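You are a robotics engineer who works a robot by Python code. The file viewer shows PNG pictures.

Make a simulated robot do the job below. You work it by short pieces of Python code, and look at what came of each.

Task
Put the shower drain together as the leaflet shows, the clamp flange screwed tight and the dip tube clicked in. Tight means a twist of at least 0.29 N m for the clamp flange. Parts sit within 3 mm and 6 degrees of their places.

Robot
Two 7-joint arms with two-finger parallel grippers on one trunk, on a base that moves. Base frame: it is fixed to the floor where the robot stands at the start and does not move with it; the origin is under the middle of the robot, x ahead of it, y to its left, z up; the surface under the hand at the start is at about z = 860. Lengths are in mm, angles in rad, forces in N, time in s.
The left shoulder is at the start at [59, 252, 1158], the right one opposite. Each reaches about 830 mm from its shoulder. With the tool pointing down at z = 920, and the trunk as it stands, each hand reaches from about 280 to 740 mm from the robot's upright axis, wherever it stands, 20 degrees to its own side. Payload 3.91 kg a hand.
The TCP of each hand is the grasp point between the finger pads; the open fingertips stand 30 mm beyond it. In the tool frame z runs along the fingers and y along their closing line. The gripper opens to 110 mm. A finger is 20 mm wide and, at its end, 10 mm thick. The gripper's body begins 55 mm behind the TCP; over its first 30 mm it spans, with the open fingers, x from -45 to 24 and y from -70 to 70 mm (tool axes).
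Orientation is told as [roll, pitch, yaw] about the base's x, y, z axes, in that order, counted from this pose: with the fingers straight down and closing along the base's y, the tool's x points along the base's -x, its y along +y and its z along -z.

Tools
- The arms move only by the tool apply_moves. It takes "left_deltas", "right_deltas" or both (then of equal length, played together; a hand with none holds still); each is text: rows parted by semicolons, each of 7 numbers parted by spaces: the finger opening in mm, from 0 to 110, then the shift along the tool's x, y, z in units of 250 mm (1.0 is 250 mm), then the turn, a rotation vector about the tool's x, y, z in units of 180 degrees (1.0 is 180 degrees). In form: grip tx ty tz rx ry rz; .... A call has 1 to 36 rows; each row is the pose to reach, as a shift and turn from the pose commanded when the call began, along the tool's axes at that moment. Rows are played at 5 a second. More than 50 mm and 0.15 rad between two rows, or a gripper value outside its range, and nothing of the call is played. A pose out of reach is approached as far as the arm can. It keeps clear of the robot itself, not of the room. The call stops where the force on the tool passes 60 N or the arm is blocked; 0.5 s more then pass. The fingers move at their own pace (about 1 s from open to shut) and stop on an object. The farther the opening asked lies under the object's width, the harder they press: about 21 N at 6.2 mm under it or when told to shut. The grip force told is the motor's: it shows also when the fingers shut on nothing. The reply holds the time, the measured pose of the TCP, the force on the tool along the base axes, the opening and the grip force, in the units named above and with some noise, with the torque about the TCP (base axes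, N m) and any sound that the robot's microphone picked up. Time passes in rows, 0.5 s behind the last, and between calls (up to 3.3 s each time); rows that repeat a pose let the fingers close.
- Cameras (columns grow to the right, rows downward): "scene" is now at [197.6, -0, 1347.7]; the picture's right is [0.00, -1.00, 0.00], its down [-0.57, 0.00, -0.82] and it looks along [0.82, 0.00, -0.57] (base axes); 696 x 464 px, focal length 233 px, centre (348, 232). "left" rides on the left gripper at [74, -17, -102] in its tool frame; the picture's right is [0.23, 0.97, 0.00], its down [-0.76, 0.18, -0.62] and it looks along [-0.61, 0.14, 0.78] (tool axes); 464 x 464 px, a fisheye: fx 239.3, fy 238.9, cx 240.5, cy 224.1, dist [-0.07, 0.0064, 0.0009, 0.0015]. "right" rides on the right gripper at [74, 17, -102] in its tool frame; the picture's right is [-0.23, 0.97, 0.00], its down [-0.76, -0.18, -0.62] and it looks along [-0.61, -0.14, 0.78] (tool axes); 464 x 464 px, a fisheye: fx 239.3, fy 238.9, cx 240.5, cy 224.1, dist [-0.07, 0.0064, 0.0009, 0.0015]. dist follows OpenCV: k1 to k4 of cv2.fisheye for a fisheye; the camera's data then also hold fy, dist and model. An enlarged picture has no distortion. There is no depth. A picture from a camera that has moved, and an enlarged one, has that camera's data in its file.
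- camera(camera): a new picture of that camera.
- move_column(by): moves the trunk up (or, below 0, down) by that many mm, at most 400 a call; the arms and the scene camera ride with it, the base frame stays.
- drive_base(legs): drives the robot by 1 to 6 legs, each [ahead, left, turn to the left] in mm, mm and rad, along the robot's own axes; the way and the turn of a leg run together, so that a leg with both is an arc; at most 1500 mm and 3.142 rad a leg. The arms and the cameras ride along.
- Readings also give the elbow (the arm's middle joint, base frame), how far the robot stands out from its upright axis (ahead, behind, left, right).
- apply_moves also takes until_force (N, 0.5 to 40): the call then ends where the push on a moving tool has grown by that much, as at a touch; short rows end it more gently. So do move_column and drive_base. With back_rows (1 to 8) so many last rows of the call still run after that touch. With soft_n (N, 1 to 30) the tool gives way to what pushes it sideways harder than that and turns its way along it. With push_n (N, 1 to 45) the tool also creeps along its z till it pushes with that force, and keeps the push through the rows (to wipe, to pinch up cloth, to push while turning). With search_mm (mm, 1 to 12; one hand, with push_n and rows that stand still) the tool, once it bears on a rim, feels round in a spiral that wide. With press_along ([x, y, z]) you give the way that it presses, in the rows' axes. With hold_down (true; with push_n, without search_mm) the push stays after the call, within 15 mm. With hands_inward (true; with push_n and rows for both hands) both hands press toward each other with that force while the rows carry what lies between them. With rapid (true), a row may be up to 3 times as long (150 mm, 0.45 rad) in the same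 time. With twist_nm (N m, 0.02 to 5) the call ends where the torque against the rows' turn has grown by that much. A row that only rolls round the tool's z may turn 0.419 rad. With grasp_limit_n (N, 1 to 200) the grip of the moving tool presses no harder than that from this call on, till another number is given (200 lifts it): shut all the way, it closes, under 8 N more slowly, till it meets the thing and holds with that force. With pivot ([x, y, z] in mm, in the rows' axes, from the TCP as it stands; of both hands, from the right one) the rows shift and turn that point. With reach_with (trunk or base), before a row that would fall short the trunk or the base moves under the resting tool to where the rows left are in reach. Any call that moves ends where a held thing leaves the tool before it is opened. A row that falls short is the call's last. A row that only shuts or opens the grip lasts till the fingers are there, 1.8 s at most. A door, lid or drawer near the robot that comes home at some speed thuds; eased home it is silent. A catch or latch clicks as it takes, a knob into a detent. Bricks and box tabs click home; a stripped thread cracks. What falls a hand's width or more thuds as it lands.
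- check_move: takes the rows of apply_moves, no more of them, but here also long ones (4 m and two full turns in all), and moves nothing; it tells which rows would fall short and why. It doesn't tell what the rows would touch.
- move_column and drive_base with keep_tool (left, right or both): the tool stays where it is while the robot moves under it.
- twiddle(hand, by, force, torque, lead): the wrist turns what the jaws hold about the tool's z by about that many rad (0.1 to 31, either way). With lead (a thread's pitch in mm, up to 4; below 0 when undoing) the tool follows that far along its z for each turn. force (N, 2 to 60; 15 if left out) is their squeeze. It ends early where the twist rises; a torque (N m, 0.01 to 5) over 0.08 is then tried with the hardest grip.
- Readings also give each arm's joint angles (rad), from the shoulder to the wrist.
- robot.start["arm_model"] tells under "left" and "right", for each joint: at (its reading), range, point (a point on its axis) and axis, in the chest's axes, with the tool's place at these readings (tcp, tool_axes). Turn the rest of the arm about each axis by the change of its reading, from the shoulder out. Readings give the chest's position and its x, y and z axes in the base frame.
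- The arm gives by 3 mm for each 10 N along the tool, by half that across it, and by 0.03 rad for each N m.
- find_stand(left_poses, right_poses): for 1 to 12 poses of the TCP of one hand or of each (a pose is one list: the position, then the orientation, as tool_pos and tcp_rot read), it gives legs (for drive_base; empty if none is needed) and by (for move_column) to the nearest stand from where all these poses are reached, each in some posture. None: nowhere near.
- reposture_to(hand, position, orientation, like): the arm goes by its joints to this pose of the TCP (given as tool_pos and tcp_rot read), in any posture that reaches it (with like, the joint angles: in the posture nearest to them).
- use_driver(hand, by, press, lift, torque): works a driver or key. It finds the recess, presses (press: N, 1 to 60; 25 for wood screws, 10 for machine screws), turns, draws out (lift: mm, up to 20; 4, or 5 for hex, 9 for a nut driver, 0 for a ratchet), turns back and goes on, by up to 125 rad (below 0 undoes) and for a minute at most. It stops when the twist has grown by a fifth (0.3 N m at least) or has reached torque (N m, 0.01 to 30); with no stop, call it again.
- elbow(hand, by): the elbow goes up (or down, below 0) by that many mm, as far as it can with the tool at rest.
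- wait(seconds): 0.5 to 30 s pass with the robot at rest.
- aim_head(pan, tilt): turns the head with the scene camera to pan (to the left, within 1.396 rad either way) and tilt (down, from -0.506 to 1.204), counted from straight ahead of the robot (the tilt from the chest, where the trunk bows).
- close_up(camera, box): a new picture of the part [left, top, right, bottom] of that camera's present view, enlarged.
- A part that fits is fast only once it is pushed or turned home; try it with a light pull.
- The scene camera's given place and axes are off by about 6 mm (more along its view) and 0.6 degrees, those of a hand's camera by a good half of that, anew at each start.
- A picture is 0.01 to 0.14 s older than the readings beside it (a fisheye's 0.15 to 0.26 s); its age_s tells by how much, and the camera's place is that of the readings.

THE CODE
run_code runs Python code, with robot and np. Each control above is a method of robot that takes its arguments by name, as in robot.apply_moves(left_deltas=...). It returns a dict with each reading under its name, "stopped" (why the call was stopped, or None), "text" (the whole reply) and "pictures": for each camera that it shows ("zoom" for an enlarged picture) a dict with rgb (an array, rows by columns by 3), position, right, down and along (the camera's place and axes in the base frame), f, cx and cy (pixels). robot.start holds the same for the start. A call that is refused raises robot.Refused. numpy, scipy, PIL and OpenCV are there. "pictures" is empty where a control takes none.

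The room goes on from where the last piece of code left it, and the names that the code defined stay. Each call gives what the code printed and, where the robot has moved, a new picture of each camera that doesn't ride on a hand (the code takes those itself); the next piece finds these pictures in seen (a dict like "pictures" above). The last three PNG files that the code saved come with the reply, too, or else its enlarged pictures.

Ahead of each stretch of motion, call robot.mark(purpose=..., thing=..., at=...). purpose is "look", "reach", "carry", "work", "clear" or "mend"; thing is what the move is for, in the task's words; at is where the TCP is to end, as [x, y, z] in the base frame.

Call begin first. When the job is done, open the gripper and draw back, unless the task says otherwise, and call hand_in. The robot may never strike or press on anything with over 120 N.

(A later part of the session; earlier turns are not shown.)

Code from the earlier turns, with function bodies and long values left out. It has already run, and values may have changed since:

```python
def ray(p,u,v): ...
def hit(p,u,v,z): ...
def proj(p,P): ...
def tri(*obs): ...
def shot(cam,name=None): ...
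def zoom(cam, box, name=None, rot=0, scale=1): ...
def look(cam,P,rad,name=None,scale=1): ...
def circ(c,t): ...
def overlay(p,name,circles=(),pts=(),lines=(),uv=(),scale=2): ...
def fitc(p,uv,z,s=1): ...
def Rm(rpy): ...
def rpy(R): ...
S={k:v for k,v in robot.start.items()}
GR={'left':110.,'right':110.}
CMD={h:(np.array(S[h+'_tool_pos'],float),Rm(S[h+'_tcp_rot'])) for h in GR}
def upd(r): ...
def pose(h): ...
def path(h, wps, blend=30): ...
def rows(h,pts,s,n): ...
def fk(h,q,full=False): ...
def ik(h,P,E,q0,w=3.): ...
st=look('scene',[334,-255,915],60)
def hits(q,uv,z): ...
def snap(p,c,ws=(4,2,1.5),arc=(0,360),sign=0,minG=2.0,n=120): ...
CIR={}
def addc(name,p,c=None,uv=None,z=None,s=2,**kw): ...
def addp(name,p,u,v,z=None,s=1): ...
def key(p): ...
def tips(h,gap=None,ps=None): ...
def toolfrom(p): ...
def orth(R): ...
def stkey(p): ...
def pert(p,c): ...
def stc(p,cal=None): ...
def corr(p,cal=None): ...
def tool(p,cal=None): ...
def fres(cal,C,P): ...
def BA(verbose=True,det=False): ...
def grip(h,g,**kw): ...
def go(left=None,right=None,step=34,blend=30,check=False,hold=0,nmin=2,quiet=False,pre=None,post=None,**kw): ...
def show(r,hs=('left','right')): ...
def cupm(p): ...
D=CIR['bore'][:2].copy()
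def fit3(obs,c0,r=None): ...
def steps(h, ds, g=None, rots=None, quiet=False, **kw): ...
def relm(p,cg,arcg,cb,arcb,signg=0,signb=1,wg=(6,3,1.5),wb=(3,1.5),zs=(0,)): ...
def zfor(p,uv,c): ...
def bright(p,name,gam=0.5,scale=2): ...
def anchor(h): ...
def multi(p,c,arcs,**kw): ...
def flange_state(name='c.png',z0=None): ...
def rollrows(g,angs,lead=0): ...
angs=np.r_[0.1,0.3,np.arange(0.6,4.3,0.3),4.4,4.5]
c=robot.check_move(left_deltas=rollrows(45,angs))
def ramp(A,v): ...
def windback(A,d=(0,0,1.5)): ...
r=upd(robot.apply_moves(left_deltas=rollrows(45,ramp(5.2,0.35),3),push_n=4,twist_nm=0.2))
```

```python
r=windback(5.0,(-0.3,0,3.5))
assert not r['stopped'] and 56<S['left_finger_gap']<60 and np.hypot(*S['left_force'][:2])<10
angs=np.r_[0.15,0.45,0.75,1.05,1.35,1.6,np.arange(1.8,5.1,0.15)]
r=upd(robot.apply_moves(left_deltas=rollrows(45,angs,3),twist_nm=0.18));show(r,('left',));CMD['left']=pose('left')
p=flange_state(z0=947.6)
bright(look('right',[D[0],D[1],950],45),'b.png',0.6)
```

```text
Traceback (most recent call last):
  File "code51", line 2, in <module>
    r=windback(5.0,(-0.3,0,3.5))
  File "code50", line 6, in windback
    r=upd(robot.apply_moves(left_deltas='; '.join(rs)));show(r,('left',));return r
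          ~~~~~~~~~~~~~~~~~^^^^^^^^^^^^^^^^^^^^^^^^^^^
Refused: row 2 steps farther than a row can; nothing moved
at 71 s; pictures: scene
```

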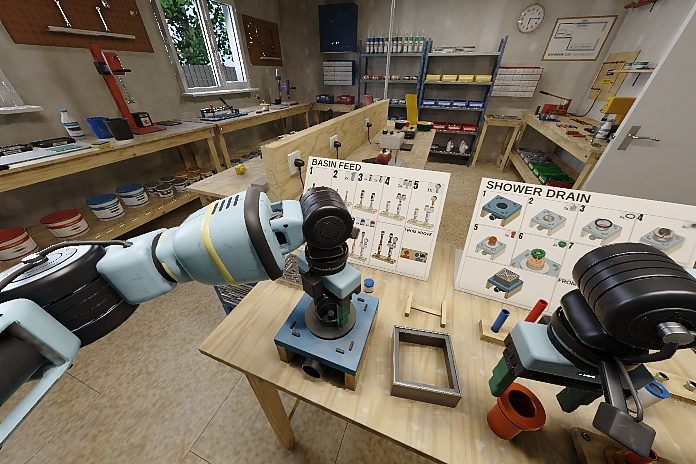

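```python
def windback(A,d=(0,0,1.5)):
    v=pose('left')[1].T@np.array(d,float)/250;s='%.5f %.5f %.5f'%tuple(v)
    rs=['70 0 0 0 0 0 0']+['70 %s 0 0 %.5f'%(s,-a/np.pi) for a in np.r_[np.linspace(0.12,A-0.15,int(np.ceil((A-0.27)/0.41))+1),A]]+['45 %s 0 0 %.5f'%(s,-A/np.pi)]
    c=robot.check_move(left_deltas='; '.join(rs));assert 'every row' in c['text'],c['text']
    r=upd(robot.apply_moves(left_deltas='; '.join(rs)));show(r,('left',));return r
r=windback(5.0,(-0.3,0,3.5))
assert not r['stopped'] and 56<S['left_finger_gap']<60 and np.hypot(*S['left_force'][:2])<10
angs=np.r_[0.15,0.45,0.75,1.05,1.35,1.6,np.arange(1.8,5.1,0.15)]
r=upd(robot.apply_moves(left_deltas=rollrows(45,angs,3),twist_nm=0.18));show(r,('left',));CMD['left']=pose('left')
p=flange_state(z0=947.6)
bright(look('right',[D[0],D[1],950],45),'b.png',0.6)
```

```text
time: 75.4
left_tool_pos: [490.9, 35.1, 984.0]
left_tcp_rot: [-0.002, -0.002, 1.106]
left_force: [0.5, 1.1, 0.8]
left_moment: [0.03, 0.02, 0.05]
left_finger_gap: 58.4
left_grip_force: 20.9
left_joint angles: [1.84, 0.283, -1.321, 1.623, 1.421, -1.784, 2.412]
left joints allow a turn about the tool's z of: [5.411, -0.524]
time: 80.5
left_tool_pos: [490.7, 35.0, 981.6]
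left_tcp_rot: [0.0, 0.001, -2.947]
left_force: [-0.6, 0.1, 0.1]
left_moment: [0.01, 0.0, -0.1]
left_finger_gap: 57.3
left_grip_force: 21.1
left_joint angles: [1.93, 0.302, -1.445, 1.623, 1.511, -1.679, -1.634]
left joints allow a turn about the tool's z of: [1.222, -4.712]
stopped in row 24 (left hand): the torque grew by the amount asked; the commanded pose is now the measured one
plate [491.302  35.398 947.377  51.05 ] 0.07 z if centred [947.562]
at 81 s; pictures: scene, c.png, b.png
```

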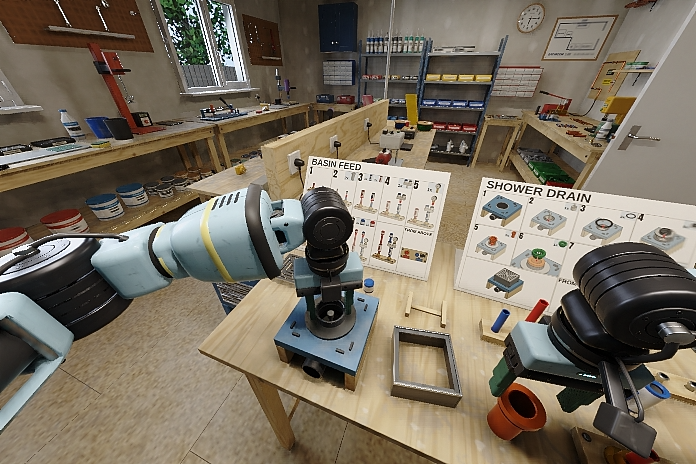

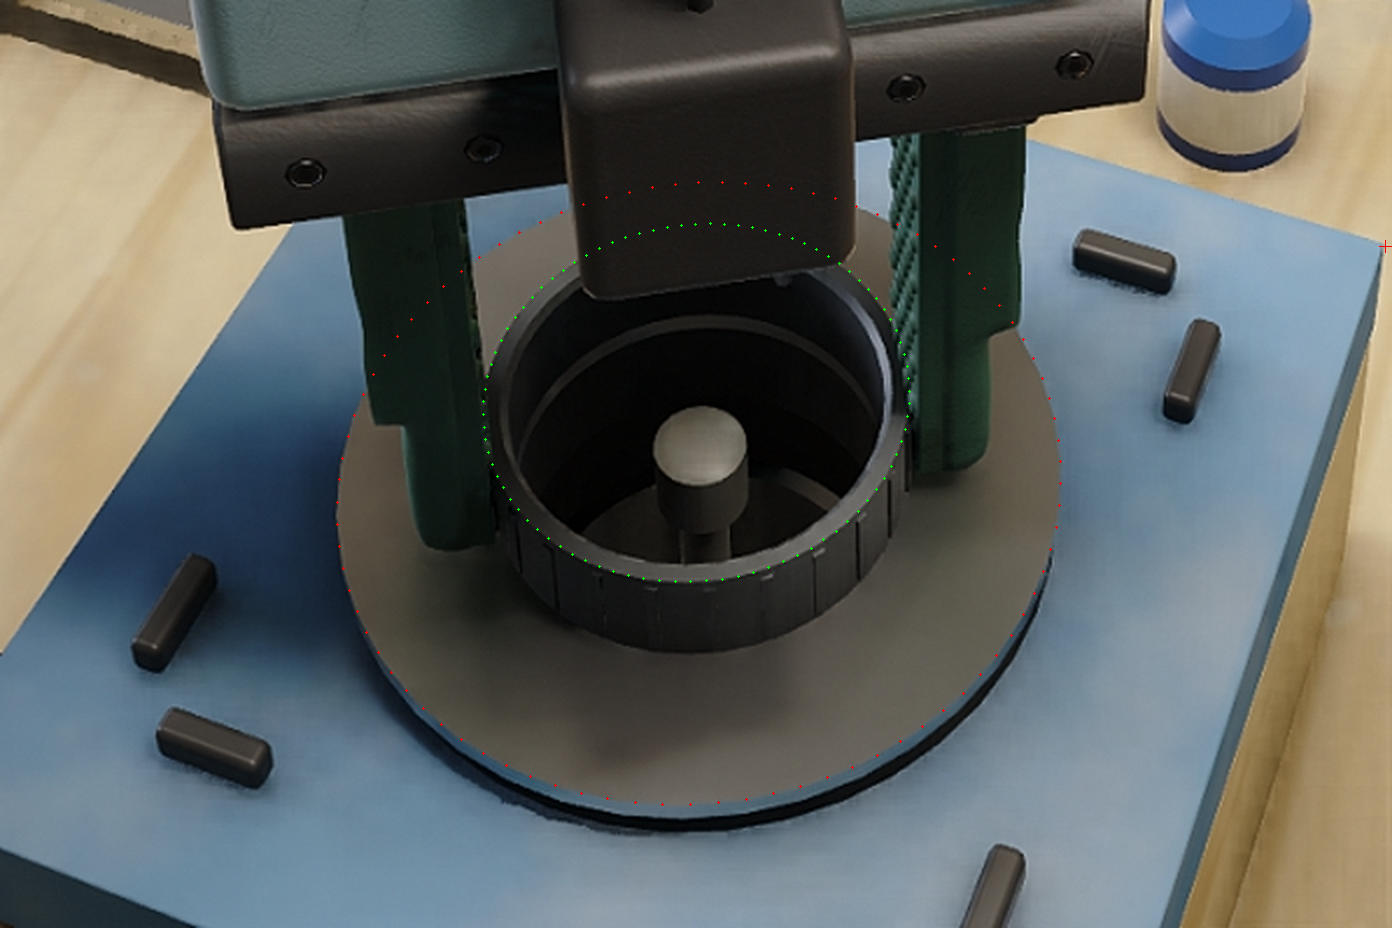

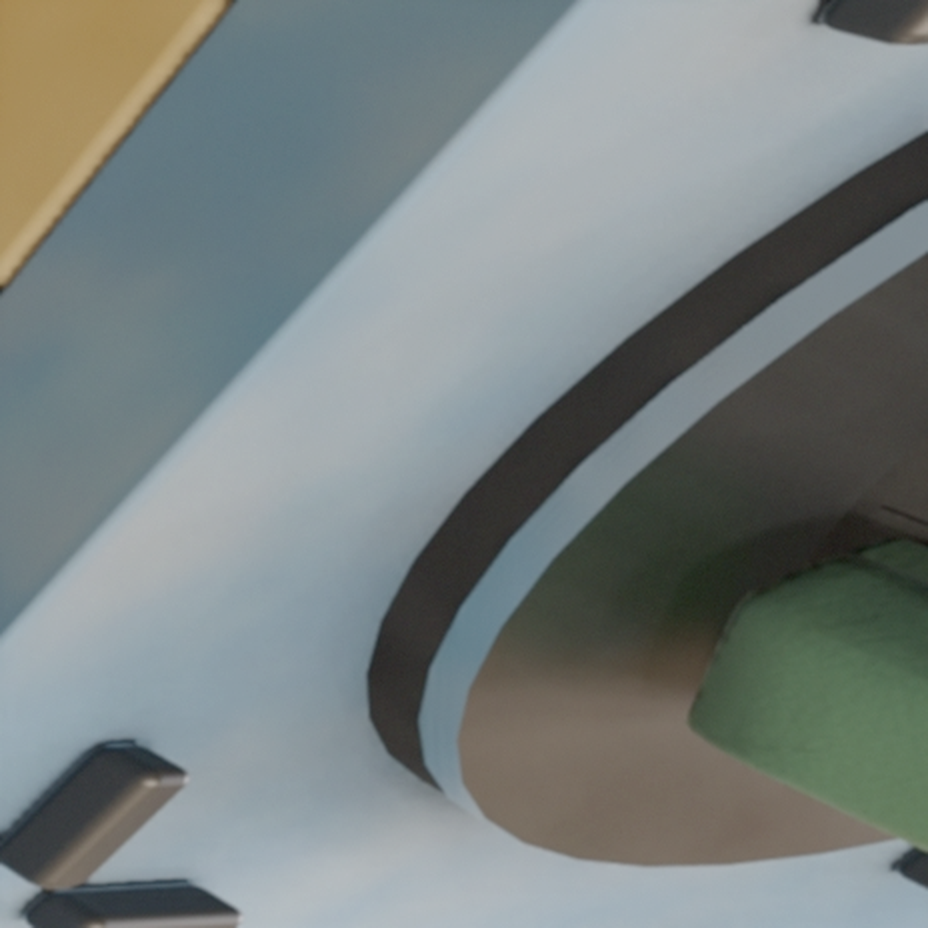

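```python
log=[];st_=0.02
for i in range(10):
    m0=S['left_moment'][2]
    r=upd(robot.apply_moves(left_deltas=rollrows(45,[st_/2,st_],3)))
    m=S['left_moment'][2];print(round(st_,3),S['left_tcp_rot'],S['left_moment'],S['left_force'],r.get('heard'),r['stopped'])
    if m>=0.38 or r['stopped'] or r.get('heard'): break
    k=max((m-m0)/st_,1.5);st_=float(np.clip((0.43-m)/k,0.015,0.12))
CMD['left']=pose('left')
p=flange_state(z0=947.4)
```

```text
0.02 [0.0, 0.0, -2.965] [-0.08, -0.09, 0.11] [-0.4, -0.4, 0.7] None None
0.03 [0.0, -0.002, -2.988] [0.0, 0.02, 0.21] [0.2, -0.2, 0.1] None None
0.067 [-0.001, 0.0, -3.059] [-0.02, -0.04, 0.18] [-0.5, -0.3, -0.1] None None
0.12 [0.001, 0.001, 3.124] [-0.02, -0.03, 0.77] [-1.3, -0.3, 0.5] None None
plate [491.228  35.402 947.182  51.05 ] 0.07 z if centred [947.242]
at 83 s; pictures: scene, c.png
```

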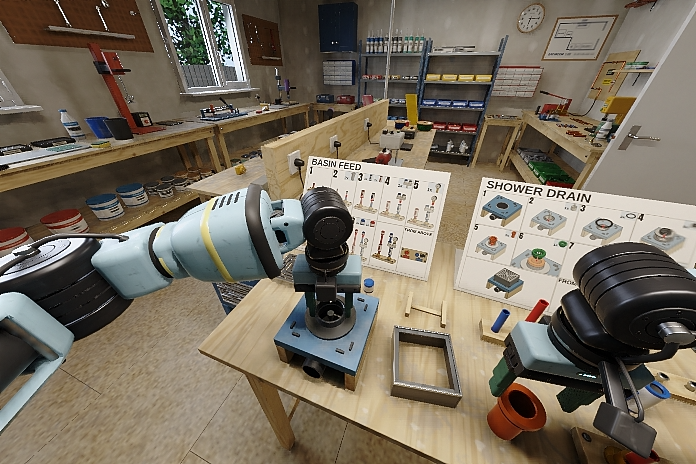

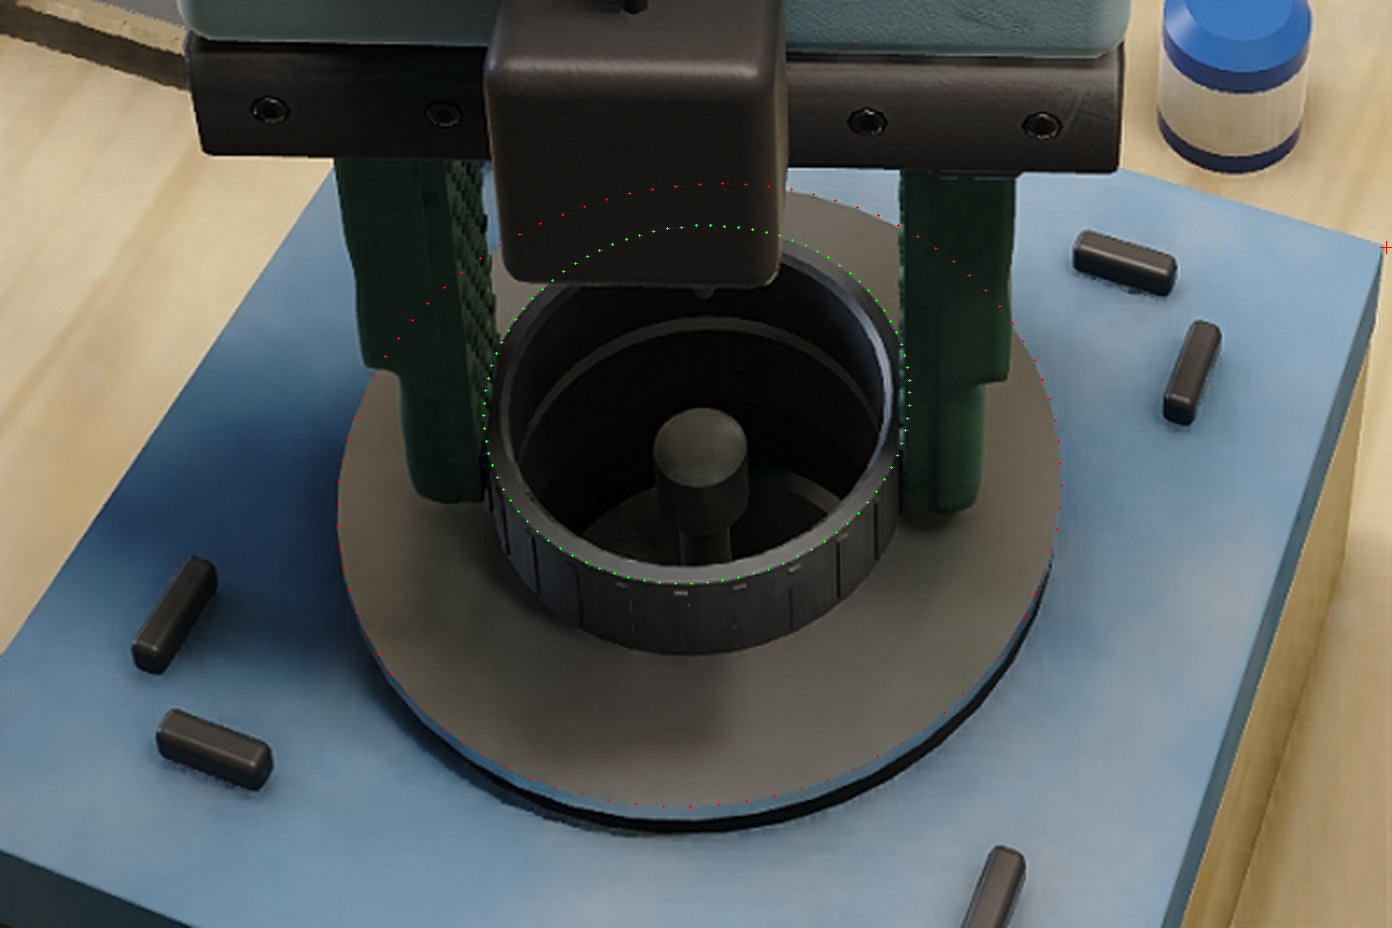

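```python
print([l for l in r['text'].split('\n') if 'heard' in l or 'stopped' in l], list(r.keys())[-6:])
def path(h,wps,blend=30):
    p0,Ra=CMD[h]
    P=[p0]+[np.array(w[0],float) for w in wps]
    E=[rpy(Ra)]+[np.array(w[1],float) for w in wps]
    E[0][2]+=2*np.pi*np.round((E[1][2]-E[0][2])/(2*np.pi))
    G=[GR[h]]+[w[2] for w in wps]
    V=np.array([np.r_[p,e*300,g] for p,e,g in zip(P,E,G)])
    pts=[V[0]]
    for i in range(1,len(V)-1):
        la=np.linalg.norm((V[i]-V[i-1])[:3])+1e-9;lb=np.linalg.norm((V[i+1]-V[i])[:3])+1e-9
        a=V[i]+(V[i-1]-V[i])*min(blend/la,0.5);b=V[i]+(V[i+1]-V[i])*min(blend/lb,0.5)
        for t in np.linspace(0,1,12): pts.append((1-t)**2*a+2*t*(1-t)*V[i]+t*t*b)
    pts.append(V[-1]);pts=np.array(pts)
    d=np.diff(pts,axis=0)
    s=np.r_[0,np.cumsum(np.maximum(np.maximum(np.linalg.norm(d[:,:3],axis=1),np.linalg.norm(d[:,3:6],axis=1)),1e-6))]
    return pts,s
P0=CMD['left'][0].copy()
w=[([P0[0],P0[1],1040],[0,0,-2.8],72),([555,225,1040],[0,0,-0.5],66)]
GR['left']=72
c=go(left=w,check=True);assert 'every row' in c['text']
robot.mark(purpose='clear',thing='clamp flange',at=[555,225,1040])
r=grip('left',72);print(r.get('heard'),S['left_moment'],S['left_finger_gap'])
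r=go(left=w)
p=flange_state(z0=947.3)
Rt2=look('right',[341.6,-255.9,935],45);t=tool(Rt2)
a=snap(Rt2,CIR['tube'],ws=(12,4,1.5));c,e=fit3([(Rt2,a[1])],a[0],29.03);print(c,e,'in tool',t[1].T@(c[:3]-t[0]),rpy(t[1]))
overlay(Rt2,'a.png',[c],pts=tips('right',ps=t))
T0=CIR['tube']
overlay(st,'b.png',[T0,T0+[0,0,-10,0],T0+[0,0,-20,-3.5],[T0[0],T0[1],859,22]])
```

```text
[] ['robot x, y, heading', 'stands out', 'chest position', 'chest axes', 'head pan, tilt', 'pictures']
24 rows: every row is in reach
None [-0.02, 0.02, -0.02] 71.8
time: 88.7
left_tool_pos: [558.6, 222.0, 1037.6]
left_tcp_rot: [-0.002, 0.003, -0.521]
left_force: [0.1, -0.1, 0.6]
left_moment: [-0.02, 0.0, 0.0]
left_finger_gap: 66.0
left_grip_force: 0.0
left_joint angles: [1.993, 0.649, -1.354, 1.508, 1.557, -1.784, 0.335]
left joints allow a turn about the tool's z of: [3.316, -2.618]
plate [491.173  35.372 947.198  51.05 ] 0.07 z if centred [947.16]
[ 341.906 -254.78   946.055   29.03 ] 0.03 in tool [ 2.829  0.644 48.042] [ 0.006 -0.001 -0.202]
at 89 s; pictures: scene, c.png, a.png, b.png
```

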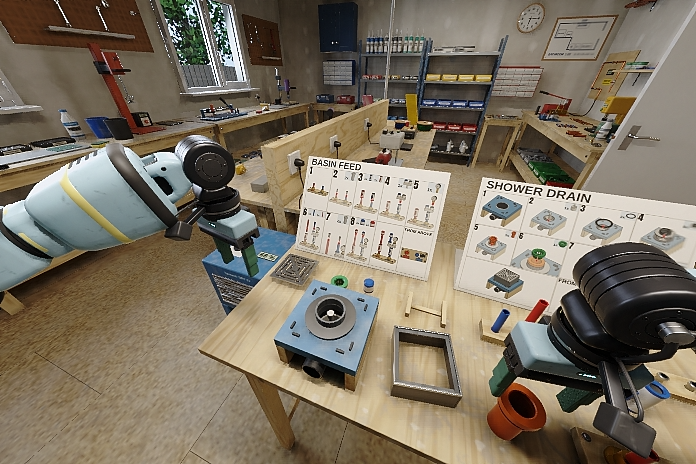

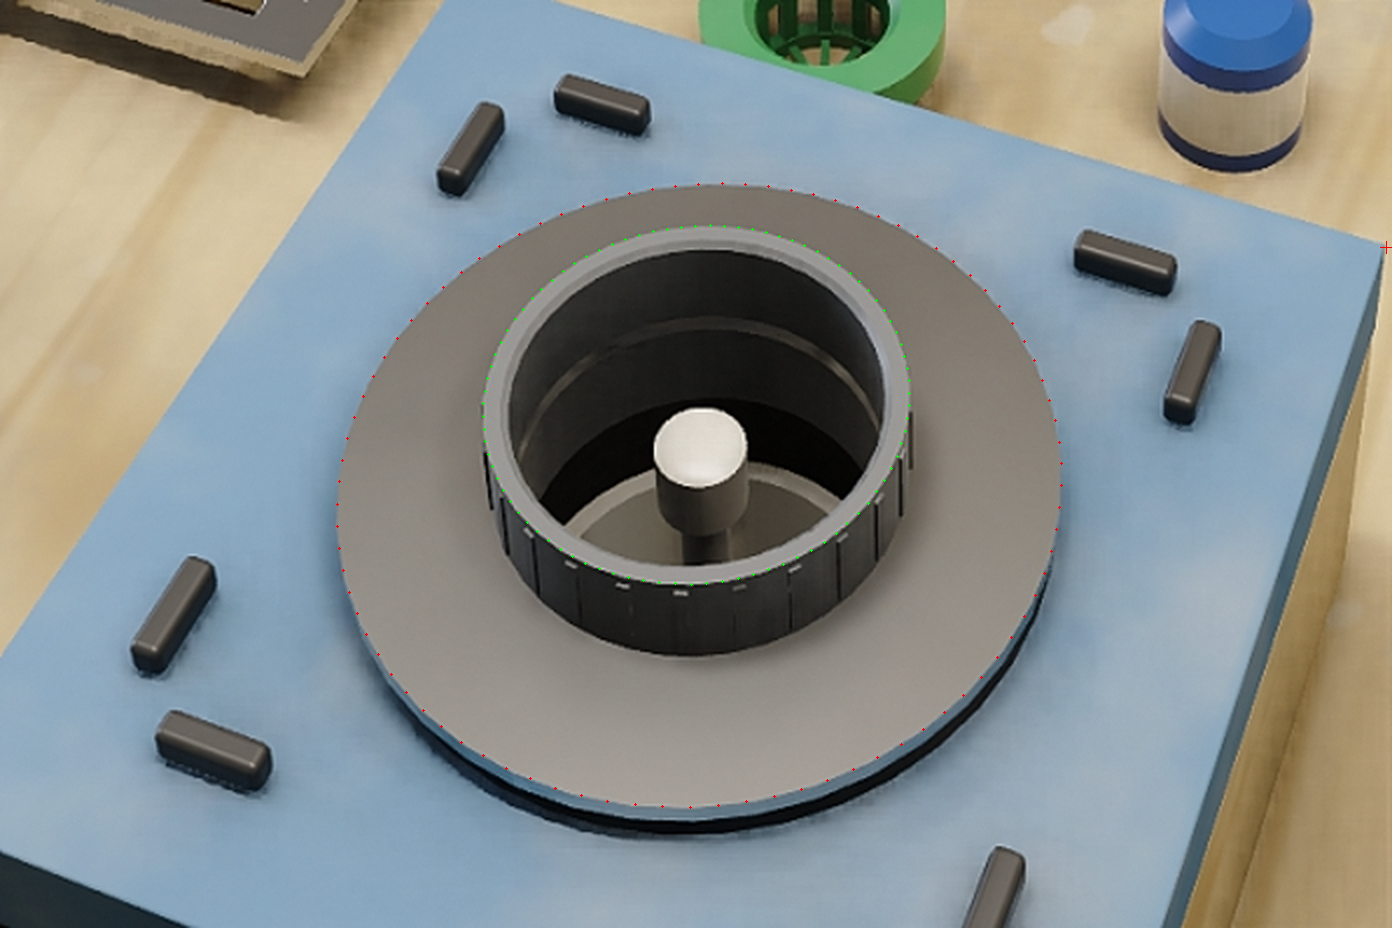

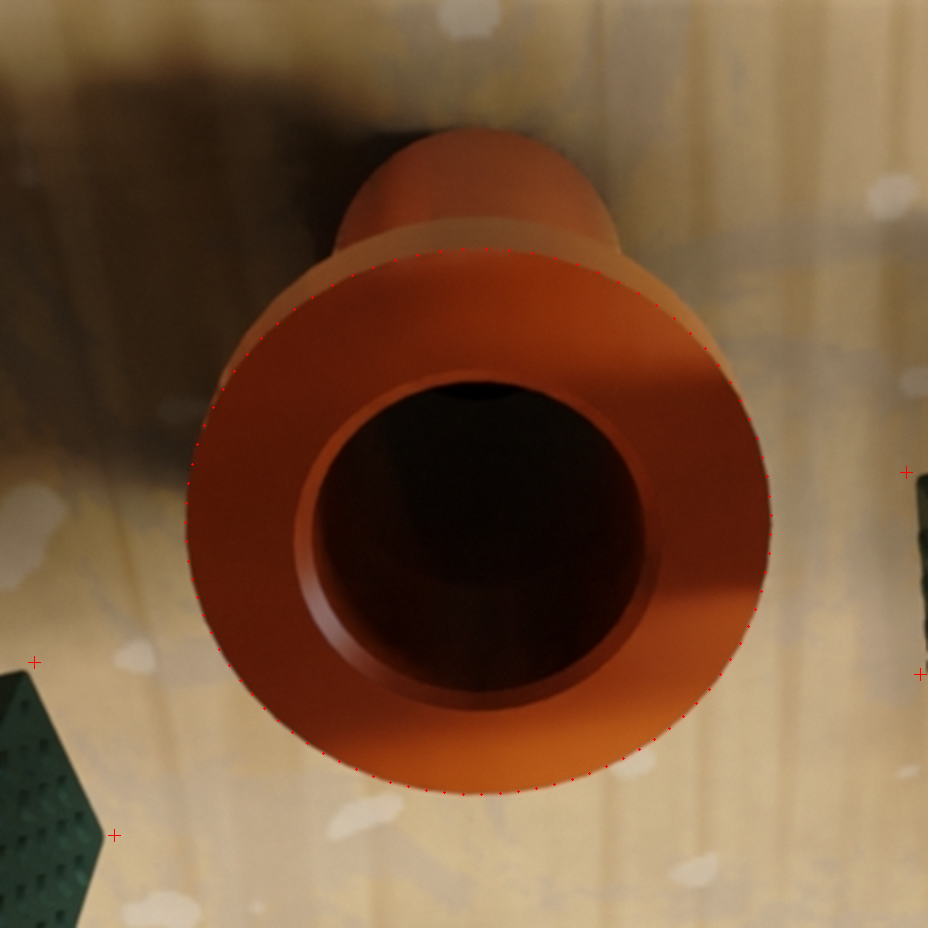

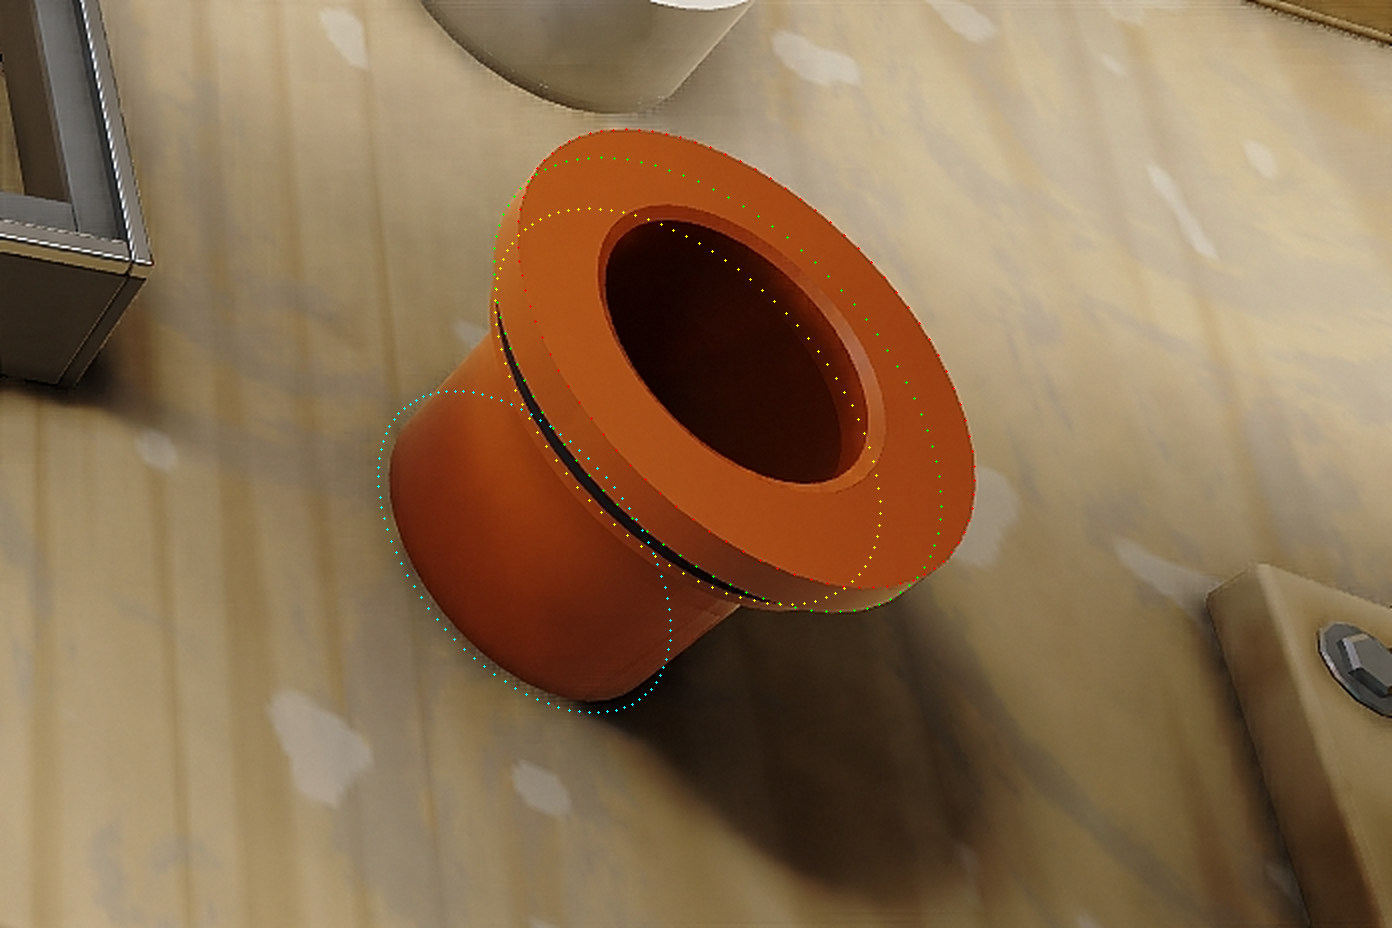

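```python
sCol=p;COL=snap(p,[491.2,35.3,963.3,29.55],ws=(2,1.5),arc=(90,270))[0];print(COL)
CMD['right']=pose('right')
d=t[1]@np.array([2.83,0.64,48.04])+[0,0,21]
robot.mark(purpose='reach',thing='dip tube',at=(CMD['right'][0]+d).tolist())
rv=np.array([-0.005,0,0])
r=steps('right',[d*[0.5,0.5,0.25],d*[1,1,0.7],d,d],g=[76,72,70,45],rots=[rv]*4)
Rt3=look('right',[341.6,-255.9,935],45);t=tool(Rt3)
uv=multi(Rt3,c,[(105,235),(-70,50)],ws=(6,3,1.5));c2_,e=fit3([(Rt3,uv)],c,29.03);print(c2_,e,'in tool',t[1].T@(c2_[:3]-t[0]),rpy(t[1]))
overlay(Rt3,'a.png',[c2_],pts=tips('right',ps=t))
```

```text
[491.207  35.336 963.3    29.574]
time: 90.1
right_tool_pos: [342.7, -256.6, 965.7]
right_tcp_rot: [0.0, -0.002, -0.2]
right_force: [0.5, 0.6, 0.3]
right_moment: [0.0, 0.0, 0.0]
right_finger_gap: 56.1
right_grip_force: 20.9
right_joint angles: [2.021, 1.138, -1.607, 2.417, -1.58, 1.553, -1.662]
right joints allow a turn about the tool's z of: [4.538, -1.222]
[ 341.207 -256.075  944.898   29.03 ] 0.04 in tool [-0.191 -0.217 20.662] [-0.001 -0.002 -0.203]
at 90 s; pictures: scene, a.png
```

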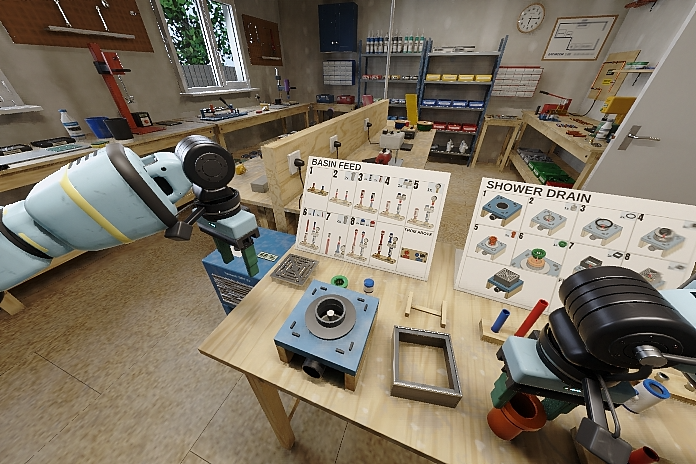

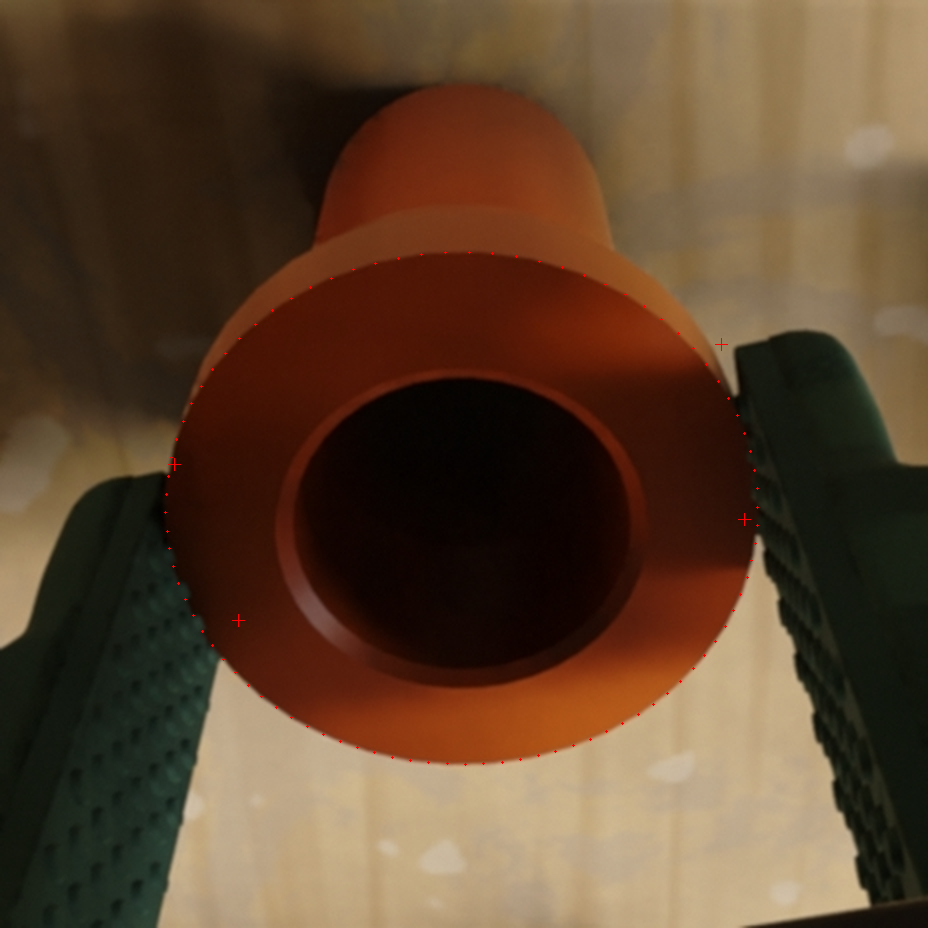

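```python
CMD['right']=pose('right');P0=CMD['right'][0].copy();E=[0,0,0.1]
w=[([P0[0],P0[1],1040],[0,0,-0.2],45),([400,-140,1094],[0,0,-0.1],45),([492.3,34.3,1094],E,45),([492.3,34.3,1076],E,45)]
c=go(right=w,blend=40,check=True);assert 'every row' in c['text']
robot.mark(purpose='carry',thing='dip tube',at=[491,35,995])
r=go(right=w,blend=40,step=22,hold=2)
Rd5=look('right',[D[0],D[1],1010],62);sd9=look('scene',[D[0],D[1],1005],66);Ld6=look('left',[D[0],D[1],990],45)
t=pose('right');print(tool(Rd5)[0])
cs=[COL,np.r_[t[0]+t[1]@[0,0,20.7],29.03],np.r_[t[0]+t[1]@[0,0,106],20.5]]
overlay(Rd5,'a.png',cs);overlay(Ld6,'b.png',cs);overlay(sd9,'c.png',cs)
```

```text
13 rows: every row is in reach
time: 94.5
right_tool_pos: [491.4, 34.7, 1076.8]
right_tcp_rot: [0.0, 0.002, 0.099]
right_force: [0.5, 0.2, -0.8]
right_mean force: [-0.06, 0.09, -0.87]
right_moment: [0.0, 0.01, 0.02]
right_finger_gap: 56.1
right_grip_force: 20.7
right_joint angles: [2.208, 0.091, -1.518, 1.382, -1.379, 1.676, -1.93]
right joints allow a turn about the tool's z of: [5.411, -1.047]
[ 491.37    35.773 1077.493]
at 95 s; pictures: scene, a.png, b.png, c.png
```

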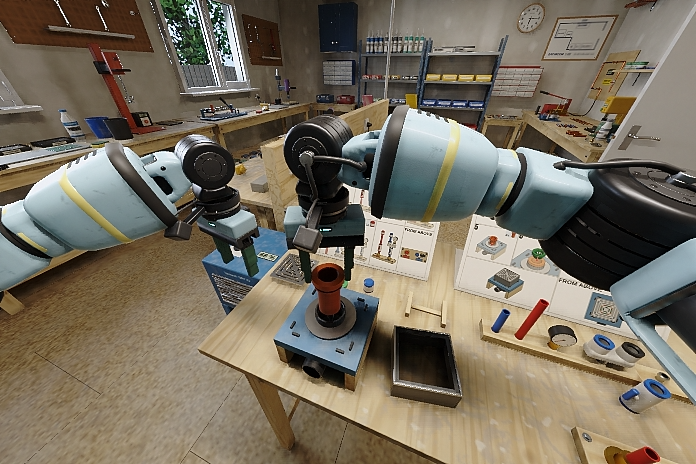

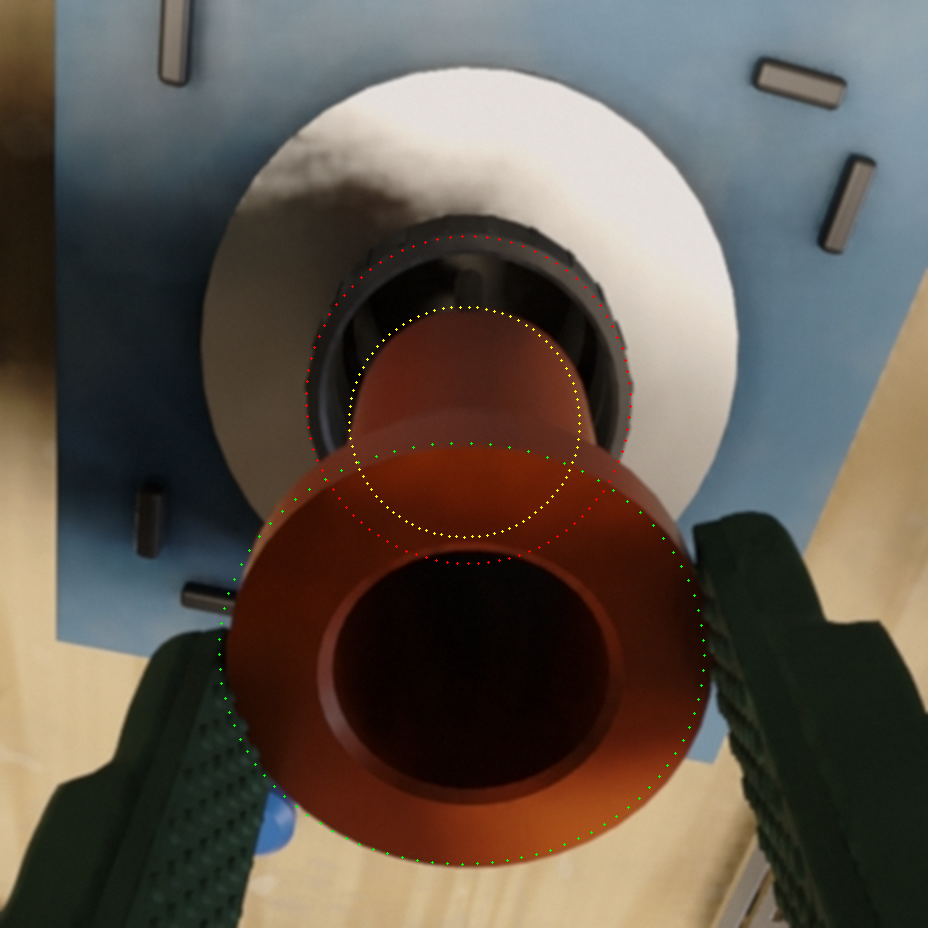

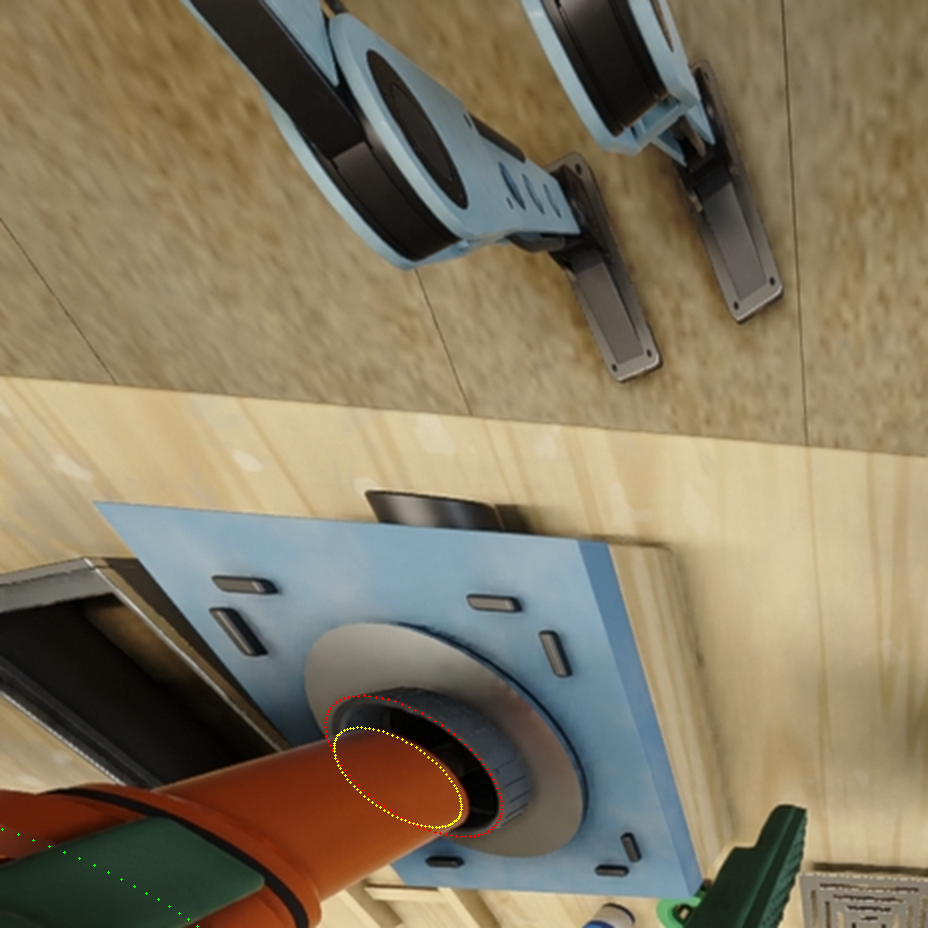

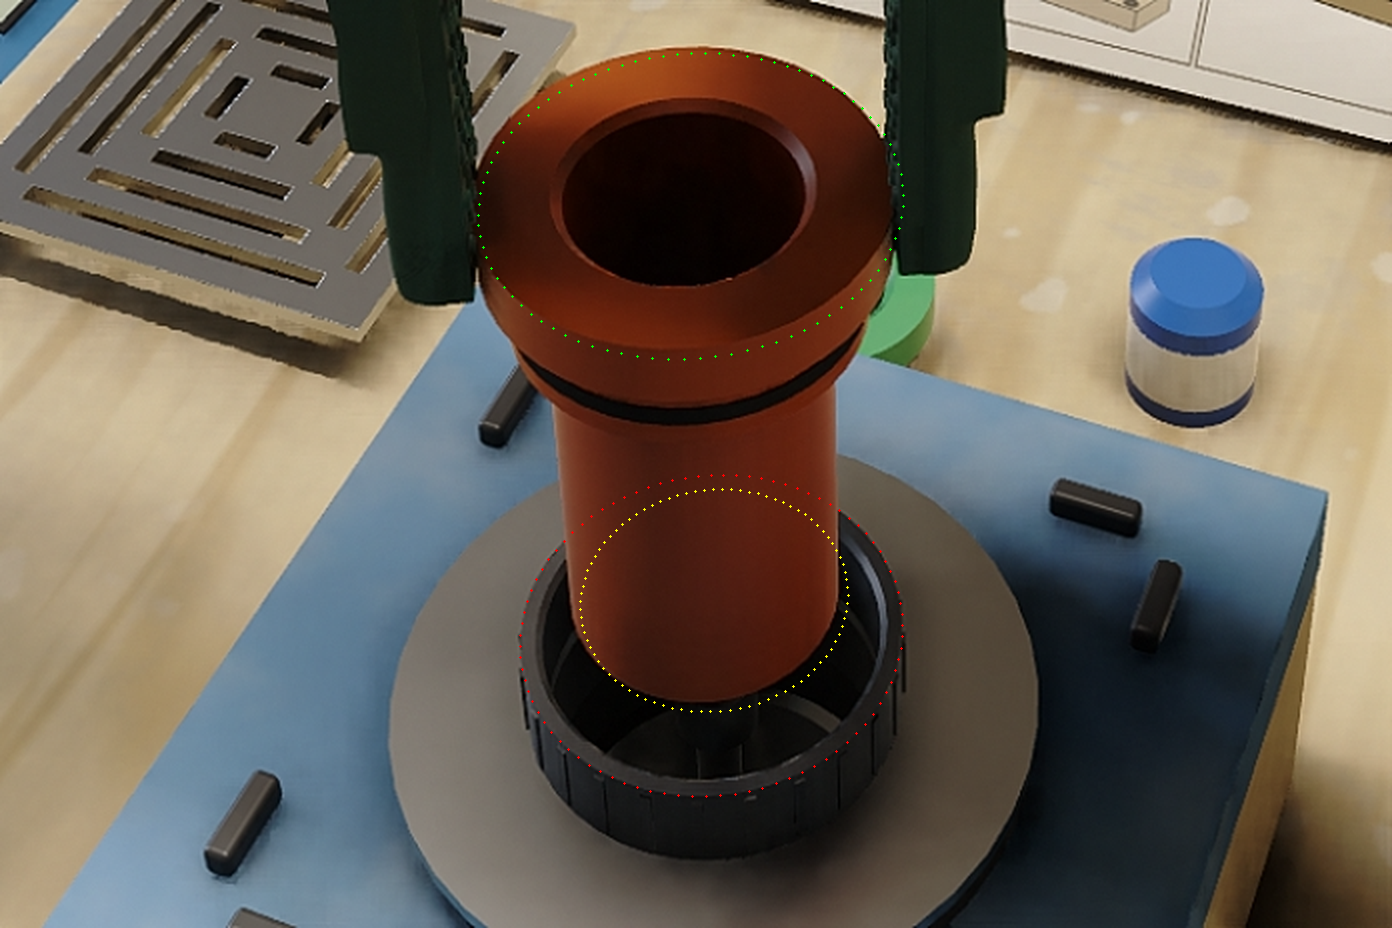

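```python
zs=[4,13,25,38,50,59,64,64,64]
r=steps('right',[[0,-0.8*min(1,z/25),-z] for z in zs])
Rd6=look('right',[D[0],D[1],975],62);sd10=look('scene',[D[0],D[1],970],55)
t=pose('right')
PL=np.array([491.2,35.35,947.2,51.05])
cs=[PL,np.r_[t[0]+t[1]@[0,0,20.7],29.03]]
uvR=multi(Rd6,cs[1],[(125,245),(-55,65)],ws=(6,3,1.5));print('right head',fit3([(Rd6,uvR)],cs[1],29.03))
uvRp=multi(Rd6,PL,[(100,260)],ws=(6,3,1.5));print('right plate',fit3([(Rd6,uvRp)],PL,51.05),fitc(Rd6,uvRp,PL[2]))
uvS=multi(sd10,cs[1],[(125,245),(-55,65)],ws=(5,3,1.5));print('scene head',fit3([(sd10,uvS)],cs[1],29.03))
uvSp=multi(sd10,PL,[(80,290)],ws=(2,1.5));print('scene plate',fitc(sd10,uvSp,PL[2]))
for z in (991,992,993,994): print(z,fitc(sd10,uvS,z)[0]-fitc(sd10,uvSp,PL[2])[0],fitc(Rd6,uvR,z)[0]-fitc(Rd6,uvRp,PL[2])[0])
overlay(Rd6,'a.png',cs);overlay(sd10,'c.png',cs)
```

```text
time: 96.4
right_tool_pos: [493.1, 35.2, 1013.0]
right_tcp_rot: [0.0, 0.002, 0.099]
right_force: [-0.3, 1.1, -0.8]
right_mean force: [-0.08, 0.07, -1.12]
right_moment: [-0.02, -0.01, 0.03]
right_finger_gap: 56.1
right_grip_force: 20.7
right_joint angles: [2.11, 0.105, -1.58, 1.435, -1.461, 1.587, -1.908]
right joints allow a turn about the tool's z of: [5.236, -1.047]
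right head (array([491.208,  35.426, 992.315,  29.03 ]), 0.06)
right plate (array([489.8  ,  35.084, 948.204,  51.05 ]), 0.06) (array([490.233,  35.02 , 947.2  ,  51.36 ]), 0.06)
scene head (array([493.33 ,  35.83 , 991.003,  29.03 ]), 0.07)
scene plate (array([491.176,  35.26 , 947.2  ,  51.108]), 0.06)
991 [  2.157   0.57   43.8   -22.078] [  1.768   0.296  43.8   -22.013]
992 [  1.337   0.476  44.8   -22.159] [  1.165   0.379  44.8   -22.254]
993 [  0.518   0.383  45.8   -22.241] [  0.562   0.462  45.8   -22.495]
994 [ -0.301   0.289  46.8   -22.323] [ -0.041   0.545  46.8   -22.736]
at 96 s; pictures: scene, a.png, c.png
```

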